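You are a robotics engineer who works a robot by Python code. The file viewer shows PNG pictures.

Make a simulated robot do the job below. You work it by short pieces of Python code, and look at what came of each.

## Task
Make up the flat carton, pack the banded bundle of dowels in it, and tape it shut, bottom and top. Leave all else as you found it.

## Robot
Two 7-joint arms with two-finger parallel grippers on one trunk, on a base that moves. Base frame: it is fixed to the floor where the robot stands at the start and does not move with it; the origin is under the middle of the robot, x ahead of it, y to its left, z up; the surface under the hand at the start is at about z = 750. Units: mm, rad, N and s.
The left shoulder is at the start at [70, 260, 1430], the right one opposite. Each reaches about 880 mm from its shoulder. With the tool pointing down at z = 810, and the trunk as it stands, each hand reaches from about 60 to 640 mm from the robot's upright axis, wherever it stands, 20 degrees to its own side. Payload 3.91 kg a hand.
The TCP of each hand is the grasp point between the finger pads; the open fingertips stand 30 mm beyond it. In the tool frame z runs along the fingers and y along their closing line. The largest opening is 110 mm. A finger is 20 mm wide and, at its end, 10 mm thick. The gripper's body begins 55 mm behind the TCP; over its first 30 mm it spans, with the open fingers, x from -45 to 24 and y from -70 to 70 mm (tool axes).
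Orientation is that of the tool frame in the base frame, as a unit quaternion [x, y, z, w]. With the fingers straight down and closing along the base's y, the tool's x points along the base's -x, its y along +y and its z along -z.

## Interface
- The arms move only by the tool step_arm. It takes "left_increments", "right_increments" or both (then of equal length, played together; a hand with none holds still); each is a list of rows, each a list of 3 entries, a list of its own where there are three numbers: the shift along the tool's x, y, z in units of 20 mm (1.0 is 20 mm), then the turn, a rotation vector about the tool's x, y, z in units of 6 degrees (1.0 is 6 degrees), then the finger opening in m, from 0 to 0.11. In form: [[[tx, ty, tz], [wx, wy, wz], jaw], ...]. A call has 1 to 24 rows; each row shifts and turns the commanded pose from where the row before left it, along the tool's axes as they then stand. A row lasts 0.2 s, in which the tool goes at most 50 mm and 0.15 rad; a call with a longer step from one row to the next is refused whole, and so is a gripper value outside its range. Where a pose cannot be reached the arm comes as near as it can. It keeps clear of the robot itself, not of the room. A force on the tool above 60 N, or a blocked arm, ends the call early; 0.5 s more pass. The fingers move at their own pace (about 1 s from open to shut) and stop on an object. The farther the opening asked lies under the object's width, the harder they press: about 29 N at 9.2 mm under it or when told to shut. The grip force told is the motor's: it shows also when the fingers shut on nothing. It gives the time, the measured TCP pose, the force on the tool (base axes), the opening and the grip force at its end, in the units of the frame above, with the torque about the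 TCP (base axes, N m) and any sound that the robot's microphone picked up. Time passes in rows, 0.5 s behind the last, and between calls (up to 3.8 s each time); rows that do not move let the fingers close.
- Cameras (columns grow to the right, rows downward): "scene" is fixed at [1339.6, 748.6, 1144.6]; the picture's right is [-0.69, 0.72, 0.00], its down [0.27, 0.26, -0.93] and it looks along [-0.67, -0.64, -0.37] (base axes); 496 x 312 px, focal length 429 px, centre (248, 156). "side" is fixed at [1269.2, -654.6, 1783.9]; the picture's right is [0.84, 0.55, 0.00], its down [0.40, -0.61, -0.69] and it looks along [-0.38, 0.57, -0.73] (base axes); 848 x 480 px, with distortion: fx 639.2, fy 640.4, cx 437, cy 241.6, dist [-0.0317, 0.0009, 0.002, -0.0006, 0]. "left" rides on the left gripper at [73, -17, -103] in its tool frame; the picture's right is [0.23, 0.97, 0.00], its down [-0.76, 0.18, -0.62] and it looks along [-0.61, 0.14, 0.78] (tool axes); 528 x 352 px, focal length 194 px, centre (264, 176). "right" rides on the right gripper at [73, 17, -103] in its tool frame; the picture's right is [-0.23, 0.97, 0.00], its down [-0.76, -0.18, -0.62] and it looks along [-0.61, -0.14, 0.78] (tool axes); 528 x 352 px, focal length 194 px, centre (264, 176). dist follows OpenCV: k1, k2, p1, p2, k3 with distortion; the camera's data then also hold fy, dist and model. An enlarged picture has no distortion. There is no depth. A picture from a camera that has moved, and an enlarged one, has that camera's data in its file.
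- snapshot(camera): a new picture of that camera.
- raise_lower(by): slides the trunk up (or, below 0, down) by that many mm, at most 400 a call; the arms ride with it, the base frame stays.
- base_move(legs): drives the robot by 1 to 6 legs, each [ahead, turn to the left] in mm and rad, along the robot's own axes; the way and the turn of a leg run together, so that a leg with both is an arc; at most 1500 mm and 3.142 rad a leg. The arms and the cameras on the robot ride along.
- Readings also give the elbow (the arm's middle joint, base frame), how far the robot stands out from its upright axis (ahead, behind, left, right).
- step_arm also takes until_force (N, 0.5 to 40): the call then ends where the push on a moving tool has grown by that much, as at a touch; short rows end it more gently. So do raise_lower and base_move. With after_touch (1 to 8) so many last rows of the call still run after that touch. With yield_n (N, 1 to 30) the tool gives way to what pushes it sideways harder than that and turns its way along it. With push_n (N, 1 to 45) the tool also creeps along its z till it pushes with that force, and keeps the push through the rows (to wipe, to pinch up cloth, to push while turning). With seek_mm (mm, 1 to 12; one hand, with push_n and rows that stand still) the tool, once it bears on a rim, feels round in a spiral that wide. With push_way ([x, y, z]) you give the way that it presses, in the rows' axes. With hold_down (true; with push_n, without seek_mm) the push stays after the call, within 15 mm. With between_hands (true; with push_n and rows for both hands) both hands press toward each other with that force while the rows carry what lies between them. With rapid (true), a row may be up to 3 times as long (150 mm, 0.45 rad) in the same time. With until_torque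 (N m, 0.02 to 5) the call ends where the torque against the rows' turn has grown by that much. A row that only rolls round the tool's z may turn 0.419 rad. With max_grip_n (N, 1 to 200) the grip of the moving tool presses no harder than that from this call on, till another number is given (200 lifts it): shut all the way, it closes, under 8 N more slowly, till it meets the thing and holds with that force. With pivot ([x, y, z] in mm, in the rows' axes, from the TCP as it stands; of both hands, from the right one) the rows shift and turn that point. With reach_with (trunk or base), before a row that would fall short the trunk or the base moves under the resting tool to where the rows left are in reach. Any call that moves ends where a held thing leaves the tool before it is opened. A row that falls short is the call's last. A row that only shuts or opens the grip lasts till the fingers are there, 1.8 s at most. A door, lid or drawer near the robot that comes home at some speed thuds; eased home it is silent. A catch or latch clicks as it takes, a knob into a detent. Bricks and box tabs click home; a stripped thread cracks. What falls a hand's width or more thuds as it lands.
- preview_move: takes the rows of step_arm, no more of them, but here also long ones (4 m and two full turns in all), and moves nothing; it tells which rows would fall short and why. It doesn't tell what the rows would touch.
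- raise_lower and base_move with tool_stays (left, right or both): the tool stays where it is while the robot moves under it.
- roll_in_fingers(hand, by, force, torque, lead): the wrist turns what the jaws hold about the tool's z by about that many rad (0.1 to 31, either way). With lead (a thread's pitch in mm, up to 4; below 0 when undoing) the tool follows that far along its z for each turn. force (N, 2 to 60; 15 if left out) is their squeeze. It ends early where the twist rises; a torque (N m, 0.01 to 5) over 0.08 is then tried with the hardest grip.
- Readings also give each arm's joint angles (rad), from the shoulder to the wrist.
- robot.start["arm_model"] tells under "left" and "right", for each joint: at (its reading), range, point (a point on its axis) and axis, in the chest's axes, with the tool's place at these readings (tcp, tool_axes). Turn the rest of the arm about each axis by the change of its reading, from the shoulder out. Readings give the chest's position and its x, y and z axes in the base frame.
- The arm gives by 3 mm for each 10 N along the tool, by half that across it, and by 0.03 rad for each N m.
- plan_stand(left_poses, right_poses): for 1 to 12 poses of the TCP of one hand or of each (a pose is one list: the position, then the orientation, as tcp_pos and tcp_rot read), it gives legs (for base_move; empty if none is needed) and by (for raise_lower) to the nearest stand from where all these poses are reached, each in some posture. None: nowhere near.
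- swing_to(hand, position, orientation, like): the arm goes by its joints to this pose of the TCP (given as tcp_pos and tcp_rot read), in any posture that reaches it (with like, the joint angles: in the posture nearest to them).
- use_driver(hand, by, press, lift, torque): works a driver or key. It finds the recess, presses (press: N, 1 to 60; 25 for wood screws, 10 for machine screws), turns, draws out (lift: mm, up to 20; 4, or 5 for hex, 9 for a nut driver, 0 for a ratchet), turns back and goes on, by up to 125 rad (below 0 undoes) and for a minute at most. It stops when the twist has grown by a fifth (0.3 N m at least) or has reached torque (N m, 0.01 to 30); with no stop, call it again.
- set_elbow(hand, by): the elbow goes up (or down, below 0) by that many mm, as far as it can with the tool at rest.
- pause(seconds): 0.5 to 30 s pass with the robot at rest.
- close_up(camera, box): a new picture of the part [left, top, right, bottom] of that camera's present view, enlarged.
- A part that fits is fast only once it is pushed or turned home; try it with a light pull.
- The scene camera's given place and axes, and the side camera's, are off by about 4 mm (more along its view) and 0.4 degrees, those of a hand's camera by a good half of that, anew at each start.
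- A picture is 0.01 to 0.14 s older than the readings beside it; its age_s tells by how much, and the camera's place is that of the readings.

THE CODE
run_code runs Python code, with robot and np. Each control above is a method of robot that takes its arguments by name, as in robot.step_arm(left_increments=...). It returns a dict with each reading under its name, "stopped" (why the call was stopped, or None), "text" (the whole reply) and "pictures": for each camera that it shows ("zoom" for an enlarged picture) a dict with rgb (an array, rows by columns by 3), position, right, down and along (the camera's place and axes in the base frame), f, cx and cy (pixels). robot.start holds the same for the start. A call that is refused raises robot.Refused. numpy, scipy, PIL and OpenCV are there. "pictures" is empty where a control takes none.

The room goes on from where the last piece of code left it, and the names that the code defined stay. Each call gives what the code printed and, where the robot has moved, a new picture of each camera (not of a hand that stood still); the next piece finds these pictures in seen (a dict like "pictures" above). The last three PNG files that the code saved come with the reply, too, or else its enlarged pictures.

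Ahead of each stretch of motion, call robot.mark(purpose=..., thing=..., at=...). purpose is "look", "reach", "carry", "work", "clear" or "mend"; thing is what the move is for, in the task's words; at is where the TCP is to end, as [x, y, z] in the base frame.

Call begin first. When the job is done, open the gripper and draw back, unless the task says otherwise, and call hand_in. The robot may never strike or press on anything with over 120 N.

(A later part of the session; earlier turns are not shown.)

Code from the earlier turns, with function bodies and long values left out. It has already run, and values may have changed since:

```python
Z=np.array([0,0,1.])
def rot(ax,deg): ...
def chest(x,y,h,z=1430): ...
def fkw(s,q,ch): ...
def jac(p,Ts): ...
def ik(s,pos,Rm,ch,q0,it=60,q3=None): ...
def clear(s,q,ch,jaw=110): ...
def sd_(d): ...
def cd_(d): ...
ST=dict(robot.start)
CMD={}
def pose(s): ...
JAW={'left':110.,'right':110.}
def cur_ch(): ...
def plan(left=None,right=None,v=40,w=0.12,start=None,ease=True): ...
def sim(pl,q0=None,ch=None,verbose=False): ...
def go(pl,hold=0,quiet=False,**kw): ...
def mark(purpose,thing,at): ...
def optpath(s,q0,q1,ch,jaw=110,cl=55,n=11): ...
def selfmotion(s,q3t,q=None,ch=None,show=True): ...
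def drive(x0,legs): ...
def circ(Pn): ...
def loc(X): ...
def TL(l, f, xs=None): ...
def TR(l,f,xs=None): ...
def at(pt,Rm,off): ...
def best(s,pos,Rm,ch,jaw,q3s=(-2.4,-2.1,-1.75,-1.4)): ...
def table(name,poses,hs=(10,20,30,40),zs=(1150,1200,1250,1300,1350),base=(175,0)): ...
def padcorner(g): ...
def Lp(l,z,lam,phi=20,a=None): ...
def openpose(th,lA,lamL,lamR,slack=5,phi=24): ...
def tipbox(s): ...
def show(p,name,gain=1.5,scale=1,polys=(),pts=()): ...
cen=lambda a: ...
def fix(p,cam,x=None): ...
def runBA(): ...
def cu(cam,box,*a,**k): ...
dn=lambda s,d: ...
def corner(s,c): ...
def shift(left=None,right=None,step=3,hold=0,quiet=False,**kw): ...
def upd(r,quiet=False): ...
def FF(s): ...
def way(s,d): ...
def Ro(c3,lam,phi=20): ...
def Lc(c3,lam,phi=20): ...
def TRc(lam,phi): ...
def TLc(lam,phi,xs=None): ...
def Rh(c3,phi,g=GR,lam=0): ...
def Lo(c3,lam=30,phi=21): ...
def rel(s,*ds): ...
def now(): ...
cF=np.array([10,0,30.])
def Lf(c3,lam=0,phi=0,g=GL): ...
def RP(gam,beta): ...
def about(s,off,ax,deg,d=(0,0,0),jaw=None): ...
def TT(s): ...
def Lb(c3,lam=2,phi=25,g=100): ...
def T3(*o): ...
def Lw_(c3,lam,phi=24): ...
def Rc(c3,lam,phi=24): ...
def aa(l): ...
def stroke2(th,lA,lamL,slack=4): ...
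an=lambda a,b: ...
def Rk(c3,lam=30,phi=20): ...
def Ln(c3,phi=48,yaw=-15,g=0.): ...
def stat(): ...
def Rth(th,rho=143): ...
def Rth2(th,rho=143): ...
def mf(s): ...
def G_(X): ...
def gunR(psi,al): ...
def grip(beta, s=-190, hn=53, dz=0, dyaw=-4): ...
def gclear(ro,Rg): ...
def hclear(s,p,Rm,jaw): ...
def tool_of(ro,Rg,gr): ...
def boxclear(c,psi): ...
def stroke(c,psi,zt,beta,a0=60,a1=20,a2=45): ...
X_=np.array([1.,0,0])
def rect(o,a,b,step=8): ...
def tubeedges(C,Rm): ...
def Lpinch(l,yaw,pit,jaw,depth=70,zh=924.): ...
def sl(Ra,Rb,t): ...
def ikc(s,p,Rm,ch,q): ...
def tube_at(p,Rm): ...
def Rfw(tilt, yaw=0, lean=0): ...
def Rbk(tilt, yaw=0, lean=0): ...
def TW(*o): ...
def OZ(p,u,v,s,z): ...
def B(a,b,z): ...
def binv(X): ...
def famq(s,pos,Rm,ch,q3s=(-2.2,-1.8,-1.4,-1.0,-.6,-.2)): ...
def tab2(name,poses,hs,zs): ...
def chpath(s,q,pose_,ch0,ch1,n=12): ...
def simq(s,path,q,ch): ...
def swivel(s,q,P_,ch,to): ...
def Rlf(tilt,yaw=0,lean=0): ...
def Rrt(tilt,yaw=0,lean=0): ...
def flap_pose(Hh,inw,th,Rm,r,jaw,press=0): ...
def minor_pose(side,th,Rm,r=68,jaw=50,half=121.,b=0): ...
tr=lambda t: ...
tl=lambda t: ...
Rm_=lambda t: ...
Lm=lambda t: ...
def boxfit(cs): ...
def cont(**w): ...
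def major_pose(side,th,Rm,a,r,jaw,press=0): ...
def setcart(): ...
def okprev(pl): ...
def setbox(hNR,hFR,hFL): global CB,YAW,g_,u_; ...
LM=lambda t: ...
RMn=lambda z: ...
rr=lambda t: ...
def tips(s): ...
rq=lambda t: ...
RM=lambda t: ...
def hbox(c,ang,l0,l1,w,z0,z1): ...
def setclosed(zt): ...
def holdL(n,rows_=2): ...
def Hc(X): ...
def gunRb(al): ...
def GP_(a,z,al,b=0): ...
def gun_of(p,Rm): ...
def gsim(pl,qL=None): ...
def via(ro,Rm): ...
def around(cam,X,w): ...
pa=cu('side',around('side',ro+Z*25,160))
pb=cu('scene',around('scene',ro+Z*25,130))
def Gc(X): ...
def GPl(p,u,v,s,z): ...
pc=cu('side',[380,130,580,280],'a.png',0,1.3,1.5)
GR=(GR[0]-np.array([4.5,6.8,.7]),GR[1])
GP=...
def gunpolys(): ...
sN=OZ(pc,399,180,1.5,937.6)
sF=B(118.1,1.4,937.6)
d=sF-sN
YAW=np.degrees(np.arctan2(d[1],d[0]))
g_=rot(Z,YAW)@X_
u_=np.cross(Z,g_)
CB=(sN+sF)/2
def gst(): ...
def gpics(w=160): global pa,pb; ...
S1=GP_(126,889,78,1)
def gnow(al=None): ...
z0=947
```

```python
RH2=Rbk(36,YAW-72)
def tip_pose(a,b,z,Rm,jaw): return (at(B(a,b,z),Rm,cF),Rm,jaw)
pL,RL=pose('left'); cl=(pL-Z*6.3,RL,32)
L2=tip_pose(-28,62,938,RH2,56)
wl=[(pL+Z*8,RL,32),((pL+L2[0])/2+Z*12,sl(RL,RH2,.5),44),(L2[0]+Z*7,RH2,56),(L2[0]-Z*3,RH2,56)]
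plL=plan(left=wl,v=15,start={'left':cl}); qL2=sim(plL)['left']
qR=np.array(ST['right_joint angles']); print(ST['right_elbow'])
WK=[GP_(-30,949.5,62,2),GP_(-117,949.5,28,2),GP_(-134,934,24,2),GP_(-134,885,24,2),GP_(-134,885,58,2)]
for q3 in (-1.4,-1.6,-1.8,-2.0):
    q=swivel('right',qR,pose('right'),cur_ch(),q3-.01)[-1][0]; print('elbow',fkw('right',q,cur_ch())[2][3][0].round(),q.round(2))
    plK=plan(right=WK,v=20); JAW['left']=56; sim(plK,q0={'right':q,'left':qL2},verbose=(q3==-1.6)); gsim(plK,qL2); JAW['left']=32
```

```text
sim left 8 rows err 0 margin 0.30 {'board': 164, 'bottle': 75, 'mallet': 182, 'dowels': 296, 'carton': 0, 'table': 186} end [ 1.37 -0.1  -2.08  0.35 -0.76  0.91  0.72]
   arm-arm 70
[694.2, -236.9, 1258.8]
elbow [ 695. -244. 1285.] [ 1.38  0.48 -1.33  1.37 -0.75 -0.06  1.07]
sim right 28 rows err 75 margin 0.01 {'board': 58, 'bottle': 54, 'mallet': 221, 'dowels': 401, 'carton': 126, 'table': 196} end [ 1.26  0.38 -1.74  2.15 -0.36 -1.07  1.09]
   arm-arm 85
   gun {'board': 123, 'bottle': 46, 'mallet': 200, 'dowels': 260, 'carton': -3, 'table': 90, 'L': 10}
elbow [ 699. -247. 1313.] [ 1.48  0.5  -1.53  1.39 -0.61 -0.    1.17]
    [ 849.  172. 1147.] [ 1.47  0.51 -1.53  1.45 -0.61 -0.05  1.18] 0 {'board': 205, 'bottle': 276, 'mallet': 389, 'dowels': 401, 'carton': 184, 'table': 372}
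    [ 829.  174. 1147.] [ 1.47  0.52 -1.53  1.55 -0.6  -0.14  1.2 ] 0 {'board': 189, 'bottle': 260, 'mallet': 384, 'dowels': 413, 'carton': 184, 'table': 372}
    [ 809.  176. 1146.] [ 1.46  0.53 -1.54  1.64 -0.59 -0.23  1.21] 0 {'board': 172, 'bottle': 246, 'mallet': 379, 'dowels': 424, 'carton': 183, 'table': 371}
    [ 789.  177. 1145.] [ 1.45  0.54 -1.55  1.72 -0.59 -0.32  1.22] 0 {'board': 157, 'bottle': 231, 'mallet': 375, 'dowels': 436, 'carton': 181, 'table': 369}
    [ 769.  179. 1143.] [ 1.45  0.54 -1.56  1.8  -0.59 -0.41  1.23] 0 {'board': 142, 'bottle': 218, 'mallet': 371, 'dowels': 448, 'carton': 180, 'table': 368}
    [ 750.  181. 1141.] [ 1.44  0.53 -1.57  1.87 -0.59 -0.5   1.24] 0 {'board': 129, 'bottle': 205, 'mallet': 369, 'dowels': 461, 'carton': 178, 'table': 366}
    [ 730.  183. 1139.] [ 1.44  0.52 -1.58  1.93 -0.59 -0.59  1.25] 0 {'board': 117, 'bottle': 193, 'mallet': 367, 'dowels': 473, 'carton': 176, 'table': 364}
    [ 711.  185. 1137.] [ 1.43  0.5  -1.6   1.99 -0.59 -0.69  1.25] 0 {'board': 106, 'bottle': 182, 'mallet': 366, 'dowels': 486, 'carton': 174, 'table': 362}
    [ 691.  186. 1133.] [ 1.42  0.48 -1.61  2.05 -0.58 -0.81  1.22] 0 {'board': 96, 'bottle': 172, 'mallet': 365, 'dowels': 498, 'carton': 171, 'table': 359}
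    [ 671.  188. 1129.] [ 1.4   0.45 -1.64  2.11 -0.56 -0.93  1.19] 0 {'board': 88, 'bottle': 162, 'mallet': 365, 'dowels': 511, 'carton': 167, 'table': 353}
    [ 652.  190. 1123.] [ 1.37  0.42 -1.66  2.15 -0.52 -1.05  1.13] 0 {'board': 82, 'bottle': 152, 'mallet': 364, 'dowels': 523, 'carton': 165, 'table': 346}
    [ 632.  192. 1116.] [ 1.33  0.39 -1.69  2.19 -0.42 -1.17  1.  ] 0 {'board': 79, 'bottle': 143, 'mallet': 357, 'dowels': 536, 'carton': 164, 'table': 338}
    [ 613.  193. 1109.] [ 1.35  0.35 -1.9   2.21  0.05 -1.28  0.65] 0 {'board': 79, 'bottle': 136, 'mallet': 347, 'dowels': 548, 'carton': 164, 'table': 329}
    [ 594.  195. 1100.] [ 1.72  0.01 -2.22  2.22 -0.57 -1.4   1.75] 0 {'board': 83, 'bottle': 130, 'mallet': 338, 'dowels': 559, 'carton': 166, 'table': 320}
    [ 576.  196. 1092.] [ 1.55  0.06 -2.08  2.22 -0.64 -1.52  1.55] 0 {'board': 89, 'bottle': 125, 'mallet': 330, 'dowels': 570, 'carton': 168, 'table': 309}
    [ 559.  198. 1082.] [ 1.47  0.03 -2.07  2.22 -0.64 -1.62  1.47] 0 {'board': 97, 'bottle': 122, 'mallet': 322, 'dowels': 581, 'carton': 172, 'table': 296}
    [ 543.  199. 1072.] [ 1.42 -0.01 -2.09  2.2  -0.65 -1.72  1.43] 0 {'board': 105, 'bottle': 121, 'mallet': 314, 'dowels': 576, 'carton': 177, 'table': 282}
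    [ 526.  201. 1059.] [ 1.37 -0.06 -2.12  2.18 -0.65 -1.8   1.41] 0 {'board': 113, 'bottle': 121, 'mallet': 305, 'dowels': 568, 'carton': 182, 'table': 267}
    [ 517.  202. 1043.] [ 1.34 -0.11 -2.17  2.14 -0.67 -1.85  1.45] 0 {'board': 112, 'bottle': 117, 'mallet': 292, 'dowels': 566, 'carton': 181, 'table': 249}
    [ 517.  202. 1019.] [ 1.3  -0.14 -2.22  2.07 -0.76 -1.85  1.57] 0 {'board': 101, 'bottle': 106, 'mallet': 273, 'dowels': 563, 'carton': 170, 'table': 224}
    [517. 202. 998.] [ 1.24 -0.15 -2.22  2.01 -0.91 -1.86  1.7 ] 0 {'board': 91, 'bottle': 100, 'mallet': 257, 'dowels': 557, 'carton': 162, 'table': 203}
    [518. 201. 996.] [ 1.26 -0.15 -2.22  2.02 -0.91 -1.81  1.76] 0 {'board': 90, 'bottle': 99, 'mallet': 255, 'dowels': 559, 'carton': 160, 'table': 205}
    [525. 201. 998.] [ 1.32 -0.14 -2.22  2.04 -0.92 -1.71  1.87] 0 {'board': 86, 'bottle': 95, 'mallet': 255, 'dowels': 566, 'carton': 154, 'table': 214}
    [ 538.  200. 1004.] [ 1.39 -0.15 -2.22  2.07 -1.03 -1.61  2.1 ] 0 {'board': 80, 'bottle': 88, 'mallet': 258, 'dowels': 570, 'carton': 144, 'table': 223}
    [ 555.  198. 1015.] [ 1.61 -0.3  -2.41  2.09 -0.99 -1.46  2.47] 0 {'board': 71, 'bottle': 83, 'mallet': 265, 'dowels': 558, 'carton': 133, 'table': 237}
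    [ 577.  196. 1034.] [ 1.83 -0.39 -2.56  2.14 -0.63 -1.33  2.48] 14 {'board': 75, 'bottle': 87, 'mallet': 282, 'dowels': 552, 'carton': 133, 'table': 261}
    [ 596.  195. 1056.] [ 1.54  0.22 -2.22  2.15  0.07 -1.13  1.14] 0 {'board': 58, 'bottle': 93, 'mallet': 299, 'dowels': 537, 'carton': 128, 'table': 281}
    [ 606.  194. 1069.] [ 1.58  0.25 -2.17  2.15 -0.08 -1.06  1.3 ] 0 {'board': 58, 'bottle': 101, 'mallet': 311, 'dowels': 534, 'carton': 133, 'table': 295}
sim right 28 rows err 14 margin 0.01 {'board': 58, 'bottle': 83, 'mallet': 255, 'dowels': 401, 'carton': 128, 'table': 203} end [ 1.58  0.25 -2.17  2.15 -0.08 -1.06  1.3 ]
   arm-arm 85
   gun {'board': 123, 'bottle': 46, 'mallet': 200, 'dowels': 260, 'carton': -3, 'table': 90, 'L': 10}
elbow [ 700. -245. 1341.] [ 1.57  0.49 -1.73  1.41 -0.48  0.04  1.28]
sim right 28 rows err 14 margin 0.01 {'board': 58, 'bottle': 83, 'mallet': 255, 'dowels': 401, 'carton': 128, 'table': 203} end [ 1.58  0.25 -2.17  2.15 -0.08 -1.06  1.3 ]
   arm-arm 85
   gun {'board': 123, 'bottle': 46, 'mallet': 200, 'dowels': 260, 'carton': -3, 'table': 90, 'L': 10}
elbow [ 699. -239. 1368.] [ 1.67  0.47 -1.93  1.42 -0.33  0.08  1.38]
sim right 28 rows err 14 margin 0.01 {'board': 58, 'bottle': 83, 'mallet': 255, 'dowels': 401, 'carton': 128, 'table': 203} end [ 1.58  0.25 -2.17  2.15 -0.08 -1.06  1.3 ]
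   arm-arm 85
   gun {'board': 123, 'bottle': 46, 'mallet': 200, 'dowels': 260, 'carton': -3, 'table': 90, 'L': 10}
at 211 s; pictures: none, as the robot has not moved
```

```python
c0=(169,-2,20.1,1344.5)
for hh in (8,2):
    c1=(169,-2,hh,1344.5); print('=====',hh)
    q1={s:chpath(s,np.array(ST[s+'_joint angles']),pose(s),c0,c1)[0] for s in ('left','right')}; print({s:q.round(2) for s,q in q1.items()})
    qL2=sim(plL,q0=q1,ch=chest(*c1))['left']
    for q3 in (None,-1.4,-1.7,-2.0):
        q=q1['right'] if q3 is None else swivel('right',q1['right'],pose('right'),chest(*c1),q3-.01)[-1][0]; print('elbow',fkw('right',q,chest(*c1))[2][3][0].round(),q.round(2))
        plK=plan(right=WK,v=20); sim(plK,q0={'right':q,'left':qL2},ch=chest(*c1))
        qs=np.array(simq('right',plK['right'],q,chest(*c1))[3]); print('   q6 min %.2f q5 range %.2f %.2f max step %.2f'%(qs[:,5].min(),qs[:,4].min(),qs[:,4].max(),np.abs(np.diff(qs,axis=0)).max()))
```

```text
===== 8
{'left': array([ 1.23,  0.39, -1.48,  1.19, -0.81, -0.03,  1.14]), 'right': array([ 1.37,  0.11, -1.22,  1.  , -0.85,  0.01,  0.83])}
sim left 8 rows err 0 margin 0.54 {'board': 164, 'bottle': 75, 'mallet': 182, 'dowels': 296, 'carton': 0, 'table': 186} end [ 1.32  0.43 -1.63  0.98 -0.92  0.41  0.69]
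   arm-arm 71
elbow [ 646. -210. 1280.] [ 1.37  0.11 -1.22  1.   -0.85  0.01  0.83]
sim right 28 rows err 0 margin 0.01 {'board': 54, 'bottle': 83, 'mallet': 255, 'dowels': 401, 'carton': 126, 'table': 203} end [ 0.94  0.17 -1.33  1.97 -0.6  -0.97  0.77]
   arm-arm 85
   q6 min -1.24 q5 range -0.84 1.46 max step 0.59
elbow [ 648. -214. 1290.] [ 1.41  0.12 -1.32  1.02 -0.79  0.06  0.9 ]
sim right 28 rows err 0 margin 0.01 {'board': 54, 'bottle': 83, 'mallet': 255, 'dowels': 401, 'carton': 126, 'table': 203} end [ 0.94  0.17 -1.33  1.97 -0.6  -0.97  0.77]
   arm-arm 85
   q6 min -1.26 q5 range -0.78 1.46 max step 0.66
elbow [ 652. -220. 1324.] [ 1.52  0.14 -1.62  1.07 -0.57  0.17  1.12]
sim right 28 rows err 0 margin 0.01 {'board': 54, 'bottle': 83, 'mallet': 255, 'dowels': 401, 'carton': 126, 'table': 203} end [ 0.94  0.17 -1.33  1.97 -0.6  -0.97  0.77]
   arm-arm 85
   q6 min -1.27 q5 range -0.60 1.46 max step 0.78
elbow [ 652. -216. 1359.] [ 1.64  0.13 -1.92  1.11 -0.33  0.25  1.35]
sim right 28 rows err 0 margin 0.01 {'board': 54, 'bottle': 83, 'mallet': 255, 'dowels': 401, 'carton': 126, 'table': 203} end [ 0.94  0.17 -1.33  1.97 -0.6  -0.97  0.77]
   arm-arm 85
   q6 min -1.27 q5 range -0.60 1.46 max step 0.78
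===== 2
{'left': array([ 1.19,  0.56, -1.45,  1.35, -0.8 , -0.09,  1.19]), 'right': array([ 1.42, -0.09, -1.28,  0.74, -0.84,  0.13,  0.75])}
sim left 8 rows err 0 margin 0.55 {'board': 164, 'bottle': 75, 'mallet': 182, 'dowels': 296, 'carton': 0, 'table': 186} end [ 1.28  0.63 -1.57  1.16 -0.9   0.33  0.75]
   arm-arm 71
elbow [ 617. -183. 1298.] [ 1.42 -0.09 -1.28  0.74 -0.84  0.13  0.75]
sim right 28 rows err 0 margin 0.05 {'board': 58, 'bottle': 83, 'mallet': 255, 'dowels': 401, 'carton': 126, 'table': 203} end [ 1.    0.08 -1.4   1.88 -0.57 -0.89  0.76]
   arm-arm 85
   q6 min -1.20 q5 range -0.83 1.41 max step 0.45
elbow [ 618. -187. 1305.] [ 1.45 -0.08 -1.38  0.77 -0.77  0.18  0.84]
sim right 28 rows err 0 margin 0.05 {'board': 58, 'bottle': 83, 'mallet': 255, 'dowels': 401, 'carton': 126, 'table': 203} end [ 1.    0.08 -1.4   1.88 -0.57 -0.89  0.76]
   arm-arm 85
   q6 min -1.22 q5 range -0.77 1.41 max step 0.52
elbow [ 622. -195. 1329.] [ 1.54 -0.05 -1.68  0.86 -0.55  0.3   1.1 ]
sim right 28 rows err 0 margin 0.05 {'board': 58, 'bottle': 83, 'mallet': 255, 'dowels': 401, 'carton': 126, 'table': 203} end [ 1.    0.08 -1.4   1.88 -0.57 -0.89  0.76]
   arm-arm 85
   q6 min -1.22 q5 range -0.57 1.41 max step 0.58
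elbow [ 622. -194. 1356.] [ 1.63 -0.06 -1.98  0.91 -0.28  0.37  1.37]
sim right 28 rows err 0 margin 0.05 {'board': 58, 'bottle': 83, 'mallet': 255, 'dowels': 401, 'carton': 126, 'table': 203} end [ 1.    0.08 -1.4   1.88 -0.57 -0.89  0.76]
   arm-arm 85
   q6 min -1.22 q5 range -0.57 1.41 max step 0.72
at 211 s; pictures: none, as the robot has not moved
```

```python
def selfm(s,pos,Rm,ch,q0,jaw=22,n=70,st=.12):
    out={}
    for sg in (1,-1):
        q,e=ik(s,pos,Rm,ch,q0); last=None; L=[]
        for i in range(n):
            p,Rc,Ts=fkw(s,q,ch); J=jac(p,Ts); v=np.linalg.svd(J)[2][-1]
            v=v*(np.sign(v[0])*sg if last is None else np.sign(v@last)); last=v
            q2,e=ik(s,pos,Rm,ch,q+v*st)
            if e>1 or np.linalg.norm(q2-q)<st*.3: break
            q=q2; L.append((q,np.linalg.svd(J)[1][-1]))
        out[sg]=L
    return out[-1][::-1]+out[1]
for hh in (20.1,6):
    ch=chest(169,-2,hh,1344.5); print('=========',hh)
    for nm,P_ in (('a-60 al45',GP_(-60,949.5,45)),('a-117 al25',GP_(-117,949.5,25)),('wall al24',WK[3]),('cut al58',WK[4])):
        print('--',nm)
        for q0 in ([1.3,.2,-1.8,2,-.6,-1.3,1.3],[.5,.15,-1.6,2,1.3,-.8,-1.2]):
            L=selfm('right',P_[0],P_[1],ch,q0)
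            for q,sv in L[::max(1,len(L)//6)]: print('   ',q.round(2),'sv %.2f'%sv,'board',clear('right',q,ch,22)['board'],'elbow',fkw('right',q,ch)[2][3][0].round())
            print('    .')
```

```text
2.56  2.19  0.08 -1.78  1.27] sv 0.23 board 106 elbow [ 613.   23. 1351.]
    .
    [-0.37 -0.38 -0.6   2.19  0.15 -0.73 -1.82] sv 0.26 board 106 elbow [ 174. -109. 1014.]
    [-0.29 -0.28 -0.71  2.19  0.32 -0.74 -1.79] sv 0.26 board 106 elbow [ 206. -133.  995.]
    [-0.2  -0.19 -0.83  2.18  0.48 -0.74 -1.76] sv 0.25 board 106 elbow [ 242. -153.  980.]
    [-0.11 -0.11 -0.95  2.18  0.64 -0.75 -1.72] sv 0.25 board 106 elbow [ 281. -168.  971.]
    [-0.   -0.04 -1.07  2.18  0.8  -0.76 -1.69] sv 0.24 board 106 elbow [ 322. -178.  968.]
    [ 0.1   0.01 -1.21  2.17  0.96 -0.78 -1.67] sv 0.24 board 106 elbow [ 363. -182.  969.]
    [ 0.22  0.05 -1.34  2.17  1.12 -0.79 -1.64] sv 0.23 board 106 elbow [ 403. -181.  976.]
    [ 0.33  0.07 -1.48  2.16  1.27 -0.81 -1.62] sv 0.22 board 97 elbow [ 441. -176.  986.]
    [ 0.46  0.08 -1.64  2.16  1.46 -0.83 -1.59] sv 0.22 board 70 elbow [ 481. -163. 1004.]
    .
-- wall al24
    [ 1.   -0.06 -1.92  1.96 -1.46 -1.95  1.86] sv 0.24 board 63 elbow [ 598.  -66. 1133.]
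    [ 1.07 -0.08 -2.01  1.97 -1.31 -1.92  1.82] sv 0.25 board 81 elbow [ 607.  -55. 1154.]
    [ 1.16 -0.12 -2.12  1.99 -1.12 -1.89  1.77] sv 0.26 board 90 elbow [ 614.  -41. 1180.]
    [ 1.23 -0.15 -2.22  2.   -0.93 -1.87  1.71] sv 0.27 board 90 elbow [ 618.  -27. 1204.]
    [ 1.3  -0.2  -2.31  2.01 -0.74 -1.85  1.65] sv 0.28 board 90 elbow [ 617.  -13. 1226.]
    [ 1.36 -0.24 -2.41  2.02 -0.54 -1.83  1.58] sv 0.29 board 90 elbow [ 614.    3. 1246.]
    [ 1.41 -0.3  -2.5   2.02 -0.35 -1.82  1.51] sv 0.30 board 90 elbow [ 607.   18. 1264.]
    .
    [-0.47 -0.39 -0.47  2.03 -0.05 -0.49 -1.78] sv 0.37 board 90 elbow [ 145. -120. 1026.]
    [-0.39 -0.26 -0.62  2.03  0.13 -0.49 -1.71] sv 0.37 board 90 elbow [ 177. -153. 1002.]
    [-0.27 -0.12 -0.8   2.02  0.36 -0.5  -1.63] sv 0.36 board 90 elbow [ 226. -185.  980.]
    [-0.13 -0.01 -1.    2.02  0.59 -0.53 -1.55] sv 0.35 board 90 elbow [ 283. -206.  968.]
    [ 0.02  0.07 -1.21  2.01  0.81 -0.56 -1.47] sv 0.34 board 90 elbow [ 342. -214.  965.]
    [ 0.19  0.12 -1.43  1.99  1.02 -0.61 -1.4 ] sv 0.32 board 90 elbow [ 399. -211.  973.]
    [ 0.35  0.13 -1.65  1.98  1.24 -0.66 -1.34] sv 0.30 board 89 elbow [ 452. -196.  988.]
    .
-- cut al58
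    [ 0.19 -0.38 -0.05  2.12 -1.43 -1.29  0.1 ] sv 0.05 board 58 elbow [ 366.  -57. 1005.]
    [ 0.31 -0.07 -0.39  2.13 -1.2  -1.22  0.37] sv 0.07 board 58 elbow [ 445. -139.  995.]
    [ 0.52  0.19 -0.75  2.14 -0.95 -1.16  0.6 ] sv 0.09 board 37 elbow [ 535. -199. 1030.]
    [ 0.79  0.35 -1.14  2.15 -0.71 -1.12  0.81] sv 0.11 board 26 elbow [ 613. -226. 1098.]
    [ 1.11  0.4  -1.55  2.15 -0.47 -1.09  1.  ] sv 0.11 board 58 elbow [ 668. -222. 1184.]
    [ 1.48  0.31 -2.03  2.15 -0.18 -1.07  1.23] sv 0.12 board 58 elbow [ 698. -178. 1296.]
    [ 1.74  0.11 -2.4   2.16  0.09 -1.07  1.43] sv 0.12 board 58 elbow [ 685. -112. 1386.]
    .
    [ 0.18 -0.39 -0.03  2.12 -1.44 -1.29  0.09] sv 0.05 board 58 elbow [ 363.  -54. 1007.]
    [ 0.29 -0.11 -0.34  2.13 -1.23 -1.23  0.33] sv 0.07 board 58 elbow [ 432. -128.  993.]
    [ 0.53  0.2  -0.77  2.14 -0.94 -1.16  0.61] sv 0.09 board 35 elbow [ 539. -201. 1032.]
    [ 0.81  0.35 -1.16  2.15 -0.69 -1.12  0.82] sv 0.10 board 29 elbow [ 616. -227. 1102.]
    [ 1.12  0.4  -1.57  2.15 -0.46 -1.09  1.01] sv 0.11 board 58 elbow [ 670. -221. 1188.]
    [ 1.43  0.33 -1.97  2.15 -0.22 -1.07  1.2 ] sv 0.12 board 58 elbow [ 697. -186. 1282.]
    [ 1.7   0.14 -2.35  2.16  0.05 -1.07  1.4 ] sv 0.12 board 58 elbow [ 689. -123. 1373.]
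    .
========= 6
-- a-60 al45
    [ 0.21 -0.39 -0.42  1.95 -0.62 -1.22 -0.71] sv 0.12 board 72 elbow [ 348.  -88. 1013.]
    [ 0.4  -0.17 -0.62  1.95 -0.68 -1.16 -0.28] sv 0.13 board 72 elbow [ 423. -154. 1013.]
    [ 0.65  0.03 -0.92  1.95 -0.62 -1.08  0.12] sv 0.15 board 72 elbow [ 507. -215. 1054.]
    [ 0.95  0.15 -1.27  1.96 -0.5  -1.02  0.45] sv 0.17 board 70 elbow [ 579. -248. 1131.]
    [ 1.26  0.17 -1.64  1.96 -0.34 -0.97  0.75] sv 0.18 board 72 elbow [ 627. -248. 1228.]
    [ 1.57  0.07 -2.01  1.97 -0.15 -0.95  1.05] sv 0.19 board 72 elbow [ 643. -214. 1332.]
    [ 1.89 -0.17 -2.41  1.97  0.09 -0.94  1.41] sv 0.19 board 72 elbow [ 612. -132. 1440.]
    .
    [ 0.21 -0.39 -0.42  1.95 -0.62 -1.22 -0.71] sv 0.12 board 72 elbow [ 349.  -88. 1013.]
    [ 0.41 -0.16 -0.63  1.95 -0.68 -1.15 -0.26] sv 0.13 board 72 elbow [ 427. -158. 1014.]
    [ 0.72  0.07 -1.    1.95 -0.6  -1.07  0.2 ] sv 0.15 board 65 elbow [ 527. -226. 1071.]
    [ 1.03  0.16 -1.36  1.96 -0.46 -1.01  0.53] sv 0.17 board 72 elbow [ 594. -251. 1154.]
    [ 1.34  0.15 -1.74  1.96 -0.29 -0.96  0.83] sv 0.18 board 72 elbow [ 634. -242. 1254.]
    [ 1.64  0.03 -2.1   1.97 -0.11 -0.94  1.12] sv 0.19 board 72 elbow [ 641. -200. 1357.]
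    [ 1.91 -0.18 -2.43  1.97  0.1  -0.94  1.43] sv 0.19 board 72 elbow [ 610. -128. 1444.]
    .
-- a-117 al25
    [ 1.37 -0.35 -2.05  1.97 -1.46 -1.64  2.11] sv 0.12 board 106 elbow [ 584.  -64. 1261.]
    [ 1.39 -0.35 -2.07  1.98 -1.41 -1.63  2.09] sv 0.13 board 106 elbow [ 584.  -63. 1267.]
    [ 1.42 -0.36 -2.1   1.99 -1.31 -1.62  2.05] sv 0.13 board 106 elbow [ 586.  -60. 1279.]
    [ 1.46 -0.37 -2.13  1.99 -1.21 -1.61  2.  ] sv 0.14 board 106 elbow [ 586.  -58. 1290.]
    [ 1.49 -0.38 -2.16  2.   -1.11 -1.6   1.95] sv 0.15 board 106 elbow [ 586.  -55. 1300.]
    [ 1.52 -0.38 -2.19  2.01 -1.01 -1.59  1.9 ] sv 0.15 board 106 elbow [ 586.  -53. 1309.]
    .
    [-0.29 -0.38 -0.74  2.04  0.08 -0.76 -1.75] sv 0.25 board 106 elbow [ 172. -103. 1009.]
    [-0.14 -0.24 -0.91  2.04  0.29 -0.77 -1.63] sv 0.25 board 106 elbow [ 223. -144.  984.]
    [ 0.03 -0.13 -1.1   2.03  0.49 -0.8  -1.52] sv 0.24 board 106 elbow [ 282. -176.  973.]
    [ 0.21 -0.05 -1.29  2.03  0.69 -0.83 -1.41] sv 0.23 board 106 elbow [ 345. -197.  978.]
    [ 0.39 -0.01 -1.5   2.02  0.89 -0.87 -1.31] sv 0.22 board 106 elbow [ 407. -206.  996.]
    [ 0.64 -0.01 -1.78  2.    1.14 -0.94 -1.17] sv 0.20 board 88 elbow [ 481. -198. 1037.]
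    [ 0.82 -0.05 -2.    1.98  1.34 -1.   -1.08] sv 0.18 board 70 elbow [ 525. -178. 1077.]
    .
-- wall al24
    .
    [-0.41 -0.39 -0.61  1.89 -0.11 -0.53 -1.77] sv 0.35 board 90 elbow [ 136. -106. 1020.]
    [-0.26 -0.23 -0.82  1.89  0.13 -0.53 -1.62] sv 0.36 board 90 elbow [ 182. -155.  988.]
    [-0.06 -0.08 -1.08  1.89  0.4  -0.56 -1.46] sv 0.35 board 90 elbow [ 252. -197.  969.]
    [ 0.16  0.01 -1.36  1.87  0.66 -0.61 -1.3 ] sv 0.33 board 90 elbow [ 330. -220.  972.]
    [ 0.39  0.04 -1.65  1.85  0.91 -0.69 -1.15] sv 0.31 board 90 elbow [ 406. -221.  993.]
    [ 0.67 -0.02 -2.02  1.82  1.21 -0.83 -0.97] sv 0.28 board 86 elbow [ 486. -194. 1041.]
    [ 0.87 -0.14 -2.3   1.79  1.45 -0.96 -0.83] sv 0.24 board 73 elbow [ 528. -151. 1090.]
    .
-- cut al58
    [ 0.18 -0.39 -0.37  1.91 -0.96 -1.24 -0.28] sv 0.11 board 58 elbow [ 341.  -90. 1010.]
    [ 0.37 -0.18 -0.6   1.92 -0.95 -1.14  0.1 ] sv 0.14 board 58 elbow [ 412. -154. 1009.]
    [ 0.62  0.02 -0.93  1.93 -0.81 -1.04  0.44] sv 0.17 board 58 elbow [ 498. -213. 1047.]
    [ 0.91  0.13 -1.3   1.94 -0.62 -0.95  0.72] sv 0.20 board 58 elbow [ 572. -243. 1120.]
    [ 1.23  0.14 -1.68  1.95 -0.41 -0.89  0.99] sv 0.22 board 58 elbow [ 622. -239. 1214.]
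    [ 1.58  0.01 -2.11  1.95 -0.13 -0.86  1.3 ] sv 0.22 board 58 elbow [ 640. -190. 1333.]
    [ 1.84 -0.21 -2.45  1.95  0.12 -0.86  1.57] sv 0.22 board 58 elbow [ 612. -117. 1418.]
    .
    [ 0.18 -0.39 -0.37  1.91 -0.96 -1.24 -0.28] sv 0.11 board 58 elbow [ 341.  -90. 1010.]
    [ 0.43 -0.11 -0.69  1.92 -0.92 -1.11  0.2 ] sv 0.14 board 58 elbow [ 437. -174. 1015.]
    [ 0.7   0.07 -1.04  1.93 -0.76 -1.01  0.52] sv 0.17 board 58 elbow [ 521. -225. 1065.]
    [ 1.    0.15 -1.41  1.94 -0.57 -0.93  0.8 ] sv 0.20 board 58 elbow [ 589. -245. 1145.]
    [ 1.32  0.12 -1.78  1.95 -0.35 -0.88  1.06] sv 0.21 board 58 elbow [ 631. -231. 1242.]
    [ 1.61 -0.01 -2.14  1.95 -0.11 -0.85  1.33] sv 0.22 board 58 elbow [ 639. -185. 1342.]
    [ 1.86 -0.24 -2.47  1.95  0.14 -0.86  1.6 ] sv 0.22 board 58 elbow [ 608. -110. 1424.]
    .
at 211 s; pictures: none, as the robot has not moved
```

```python
def WKf(aw,zt=937.5): return [GP_(-40,zt+12,62,2),GP_(-117,zt+12,aw+12,2),GP_(-134,zt-3,aw+1,2),GP_(-134,zt-53,aw,2),GP_(-134,zt-53,58,2)]
for hh,zc in ((8,1425),(2,1425),(-4,1400),(8,1385)):
    c1=(169,-2,hh,zc); print('=====',hh,zc)
    qe={s:chpath(s,np.array(ST[s+'_joint angles']),pose(s),c0,c1) for s in ('left','right')}; q1={s:x[0] for s,x in qe.items()}; print({s:(x[0].round(2),round(x[1])) for s,x in qe.items()})
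    qL2,mm,me,_=simq('left',plL['left'],q1['left'],chest(*c1)); print('L',qL2.round(2),round(me))
    for aw in (24,30):
        plK=plan(right=WKf(aw),v=15); q,mm,me,qs=simq('right',plK['right'],q1['right'],chest(*c1)); qs=np.array(qs)
        print('  aw',aw,'margin %.2f err %d q6 min %.2f q5 range %.2f %.2f max step %.2f'%(mm,me,qs[:,5].min(),qs[:,4].min(),qs[:,4].max(),np.abs(np.diff(qs,axis=0)).max()),'q2 min %.2f'%qs[:,1].min(),'board',min(clear('right',q,chest(*c1),22)['board'] for q in qs),q.round(2))
```

```text
===== 8 1425
{'left': (array([ 1.12,  0.31, -1.54,  0.98, -0.68,  0.04,  1.01]), 0), 'right': (array([ 1.26,  0.08, -1.27,  0.9 , -0.74,  0.04,  0.72]), 0)}
L [ 1.22  0.31 -1.76  0.71 -0.78  0.53  0.61] 0
  aw 24 margin 0.19 err 0 q6 min -1.03 q5 range -0.73 1.28 max step 0.25 q2 min -0.03 board 57 [ 0.95  0.21 -1.65  1.83 -0.11 -0.85  0.53]
  aw 30 margin 0.29 err 0 q6 min -1.05 q5 range -0.73 1.17 max step 0.24 q2 min -0.00 board 57 [ 0.96  0.2  -1.67  1.83 -0.1  -0.84  0.54]
===== 2 1425
{'left': (array([ 1.08,  0.49, -1.5 ,  1.16, -0.66, -0.03,  1.06]), 0), 'right': (array([ 1.31, -0.14, -1.35,  0.61, -0.73,  0.2 ,  0.64]), 0)}
L [ 1.18  0.53 -1.66  0.94 -0.77  0.41  0.66] 0
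  aw 24 margin 0.30 err 0 q6 min -0.99 q5 range -0.73 1.16 max step 0.23 q2 min -0.10 board 57 [ 0.94  0.1  -1.63  1.74 -0.18 -0.78  0.52]
  aw 30 margin 0.30 err 0 q6 min -1.01 q5 range -0.73 1.01 max step 0.22 q2 min -0.10 board 57 [ 0.98  0.1  -1.67  1.74 -0.17 -0.77  0.56]
===== -4 1400
{'left': (array([ 1.07,  0.68, -1.45,  1.37, -0.67, -0.1 ,  1.15]), 0), 'right': (array([ 1.43, -0.39, -1.75,  0.3 , -0.55,  0.57,  0.91]), 0)}
L [ 1.15  0.75 -1.57  1.19 -0.78  0.31  0.73] 0
  aw 24 margin 0.08 err 0 q6 min -1.04 q5 range -0.67 1.05 max step 0.22 q2 min -0.32 board 57 [ 0.96  0.   -1.56  1.7  -0.33 -0.75  0.55]
  aw 30 margin 0.08 err 0 q6 min -1.06 q5 range -0.67 0.89 max step 0.22 q2 min -0.32 board 57 [ 1.01 -0.   -1.63  1.7  -0.3  -0.74  0.62]
===== 8 1385
{'left': (array([ 1.17,  0.36, -1.51,  1.1 , -0.74, -0.  ,  1.07]), 0), 'right': (array([ 1.31,  0.1 , -1.25,  0.96, -0.79,  0.02,  0.78]), 0)}
L [ 1.27  0.38 -1.69  0.87 -0.85  0.45  0.65] 0
  aw 24 margin 0.01 err 0 q6 min -1.16 q5 range -0.79 1.46 max step 0.32 q2 min -0.08 board 57 [ 1.01  0.2  -1.58  1.91 -0.28 -0.91  0.68]
  aw 30 margin 0.08 err 0 q6 min -1.19 q5 range -0.79 1.39 max step 0.37 q2 min -0.08 board 57 [ 1.04  0.2  -1.62  1.91 -0.27 -0.9   0.71]
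at 211 s; pictures: none, as the robot has not moved
```

```python
mark('work','tape',pose('right')[0])
r=robot.base_move(legs=[[0,np.radians(-13)]],tool_stays='both'); upd(r); gst(); print(tips('left'))
if FF('left')[2]<25 and not r['stopped']:
    r=robot.raise_lower(by=75,tool_stays='both'); upd(r); gst(); print(tips('left'))
c_,C_=cur_ch(); print(c_,np.degrees(np.arctan2(C_[1,0],C_[0,0])))
pa=cu('side',[380,130,580,310],'a.png',0,1.3,1.5); pb=cu('scene',[100,20,380,260],'b.png',0,1.7,2.5)
```

```text
l [816.8 175.7 968.5] F [ 7.2 -1.6 13. ] T [-0.23 -0.25  0.06] gap 30.9 0.1 q [ 1.22  0.41 -1.48  1.2  -0.79 -0.03  1.15]
r [ 860.9  171.2 1147. ] F [ 0.7 -0.3  5.7] T [-0.06 -0.2  -0.01] gap 22.0 28.5 q [ 1.38  0.07 -1.21  0.95 -0.86  0.01  0.8 ]
   roller [ 62.    3.  948.5] alpha 75.7 axis tilt -0.3 yaw 0.0 F [ 0.6 -0.4  9.8] | L [ 6.2 -4.  13. ] [  1.4  -1.  968.5]
[[-3.8, -18.7, 938.5], [-11.5, -25.2, 938.5], [19.7, 1.3, 938.6], [27.3, 7.8, 938.6]]
l [816.5 175.7 968.4] F [ 6.1 -1.3 16.8] T [-0.2  -0.18  0.11] gap 31.1 0.0 q [ 1.12  0.34 -1.53  1.01 -0.67  0.03  1.03]
r [ 860.6  171.5 1147.1] F [-0.2  0.4  0.6] T [-0.02  0.08  0.01] gap 22.0 29.3 q [ 1.27  0.05 -1.26  0.86 -0.76  0.04  0.7 ]
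   roller [ 61.1   3.2 948.6] alpha 75.8 axis tilt -0.3 yaw 0.1 F [-0.1  0.4  4.7] | L [ 5.3 -3.3 16.8] [  1.1  -1.  968.4]
[[-4.2, -18.8, 938.4], [-11.8, -25.3, 938.4], [19.5, 1.3, 938.5], [27.2, 7.8, 938.5]]
[ 167.5   -3.  1418.7] 7.134254623493311
at 215 s; pictures: scene, left, side, a.png, b.png
```

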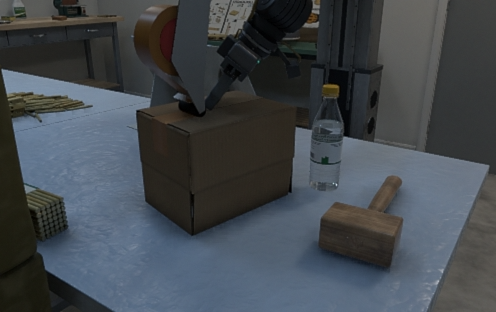

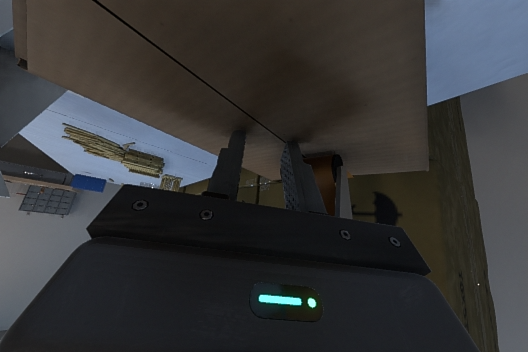

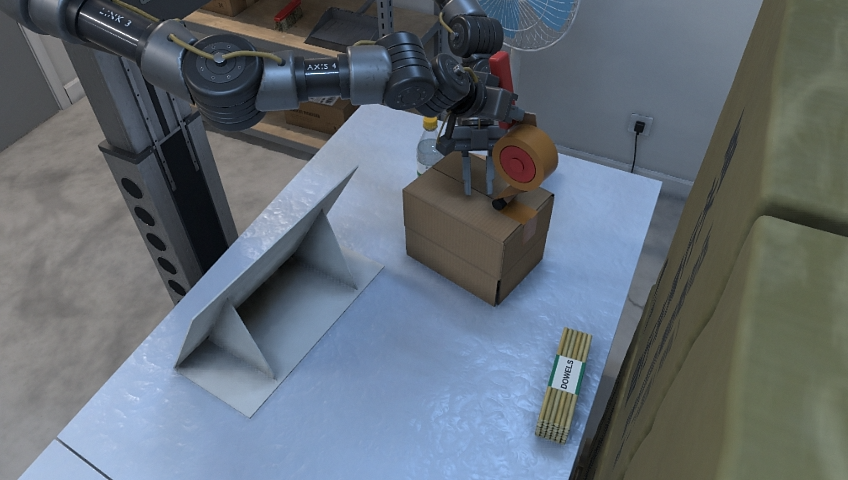

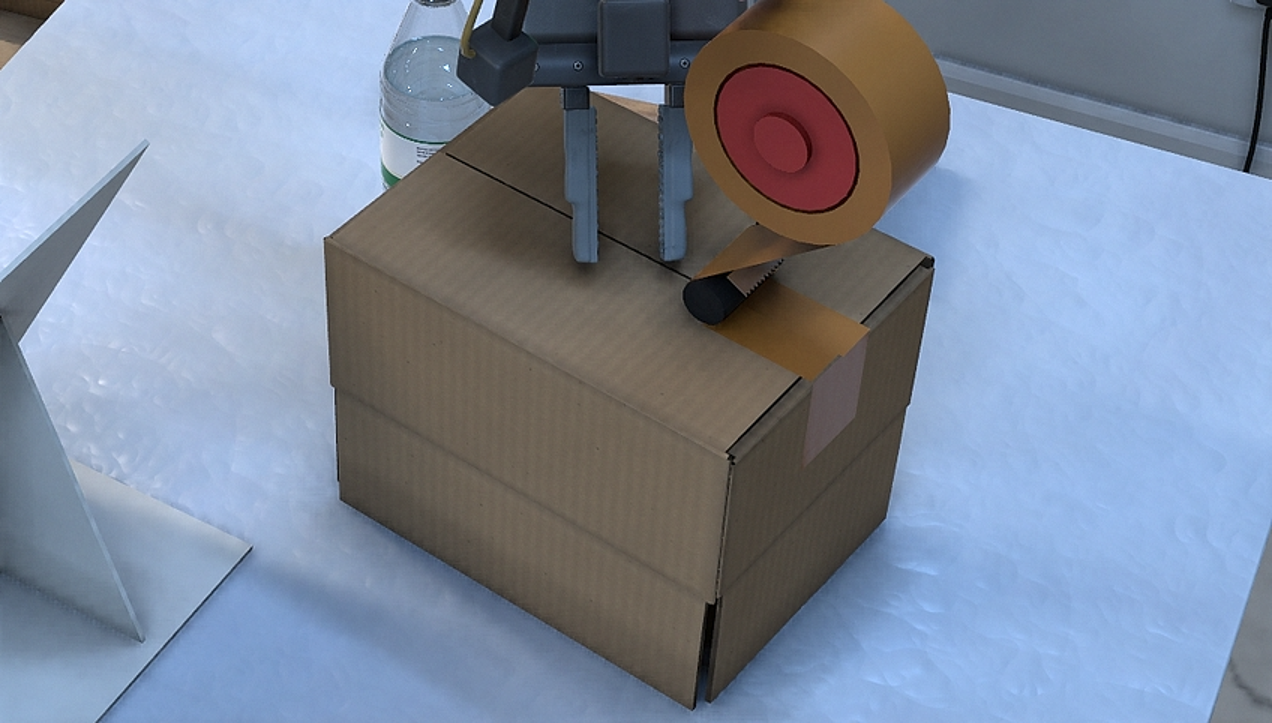

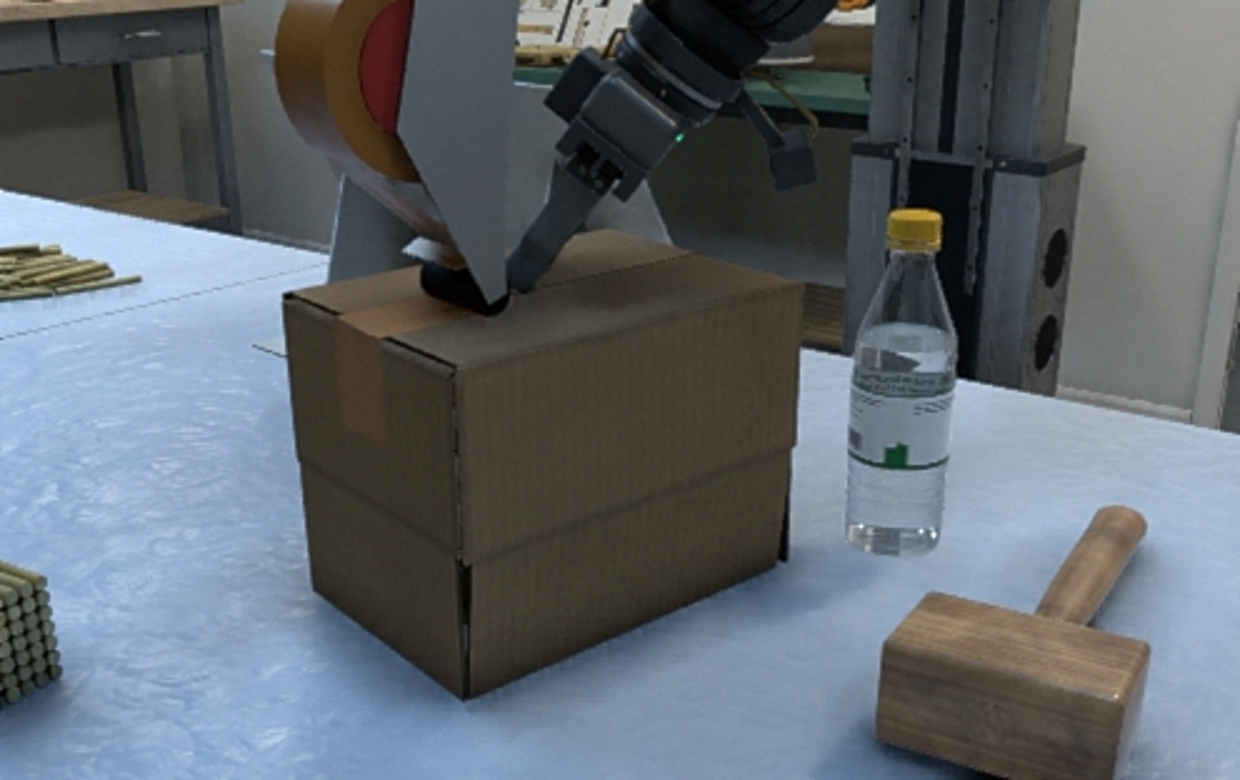

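```python
def cmd_est(s,wt=0):
    p,Rm=pose(s); F=np.array(FF(s))+np.array([0,0,wt]); return (p-F*np.array([.55,.55,.45]),Rm,JAW[s])
CB=CB+g_*6
pL,RL=pose('left'); cl=cmd_est('left'); cr=cmd_est('right',4.1)
L2=tip_pose(-28,64,938,RH2,56)
wl=[(pL+Z*8,RL,32),((pL+L2[0])/2+Z*12,sl(RL,RH2,.5),44),(L2[0]+Z*7,RH2,56),(L2[0]-Z*2,RH2,56)]
wr=[(cr[0]-Z*1.2,cr[1],0)]*4
plL=plan(left=wl,right=wr,v=15,start={'left':cl,'right':cr}); sim(plL)
mark('work','carton',L2[0])
r=go(plL); gst(); r=holdL(9); gst(); print(tips('left'))
pa=cu('side',[380,130,580,310],'a.png',0,1.3,1.5); pb=cu('scene',[100,20,380,260],'b.png',0,1.7,2.5)
```

```text
sim left 8 rows err 0 margin 0.67 {'board': 165, 'bottle': 77, 'mallet': 183, 'dowels': 292, 'carton': 1, 'table': 187} end [ 1.23  0.32 -1.76  0.71 -0.79  0.54  0.62]
sim right 8 rows err 0 margin 0.44 {'board': 213, 'bottle': 282, 'mallet': 389, 'dowels': 392, 'carton': 180, 'table': 368} end [ 1.27  0.04 -1.26  0.84 -0.76  0.05  0.69]
   arm-arm 65
l [795.4 253.4 968.6] F [ 0.5 -0.9  3.2] T [-0.01 -0.09 -0.01] gap 55.1 0.7 q [ 1.23  0.33 -1.74  0.73 -0.82  0.51  0.61]
r [ 861.3  171.7 1147.2] F [-0.6 -0.8  2.6] T [-0.07  0.06 -0.01] gap 22.0 29.1 q [ 1.27  0.05 -1.26  0.86 -0.76  0.04  0.7 ]
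   err l [-1.6  1.6  2.5] 1.0 deg
   err r [0.6 0.4 3.4] 0.1 deg
   roller [ 56.1   3.2 948.7] alpha 75.7 axis tilt -0.3 yaw 0.1 F [-0.8 -0.6  6.7] | L [ 0.2 -1.   3.2] [-32.7  74.5 968.6]
l [795.4 253.5 968.3] F [-1.4 -0.7  8.5] T [-0.05 -0.09 -0.04] gap 54.7 0.0 q [ 1.23  0.33 -1.74  0.73 -0.82  0.51  0.61]
r [ 860.9  171.6 1147.1] F [0.7 0.3 2.5] T [-0.02  0.01  0.01] gap 22.0 28.6 q [ 1.27  0.05 -1.26  0.86 -0.76  0.04  0.7 ]
  | left_mean force: [0.63, -1.05, 5.91] / right_mean force: [0.03, -0.41, 2.35]
   roller [ 56.1   3.  948.6] alpha 75.6 axis tilt -0.3 yaw -0.1 F [0.8 0.1 6.6] | L [-1.6 -0.2  8.5] [-32.7  74.6 968.3]
[[-56.0, 57.5, 938.1], [-65.5, 54.4, 938.2], [-4.0, 74.3, 937.9], [5.5, 77.4, 937.9]]
at 218 s; pictures: scene, left, side, a.png, b.png
```

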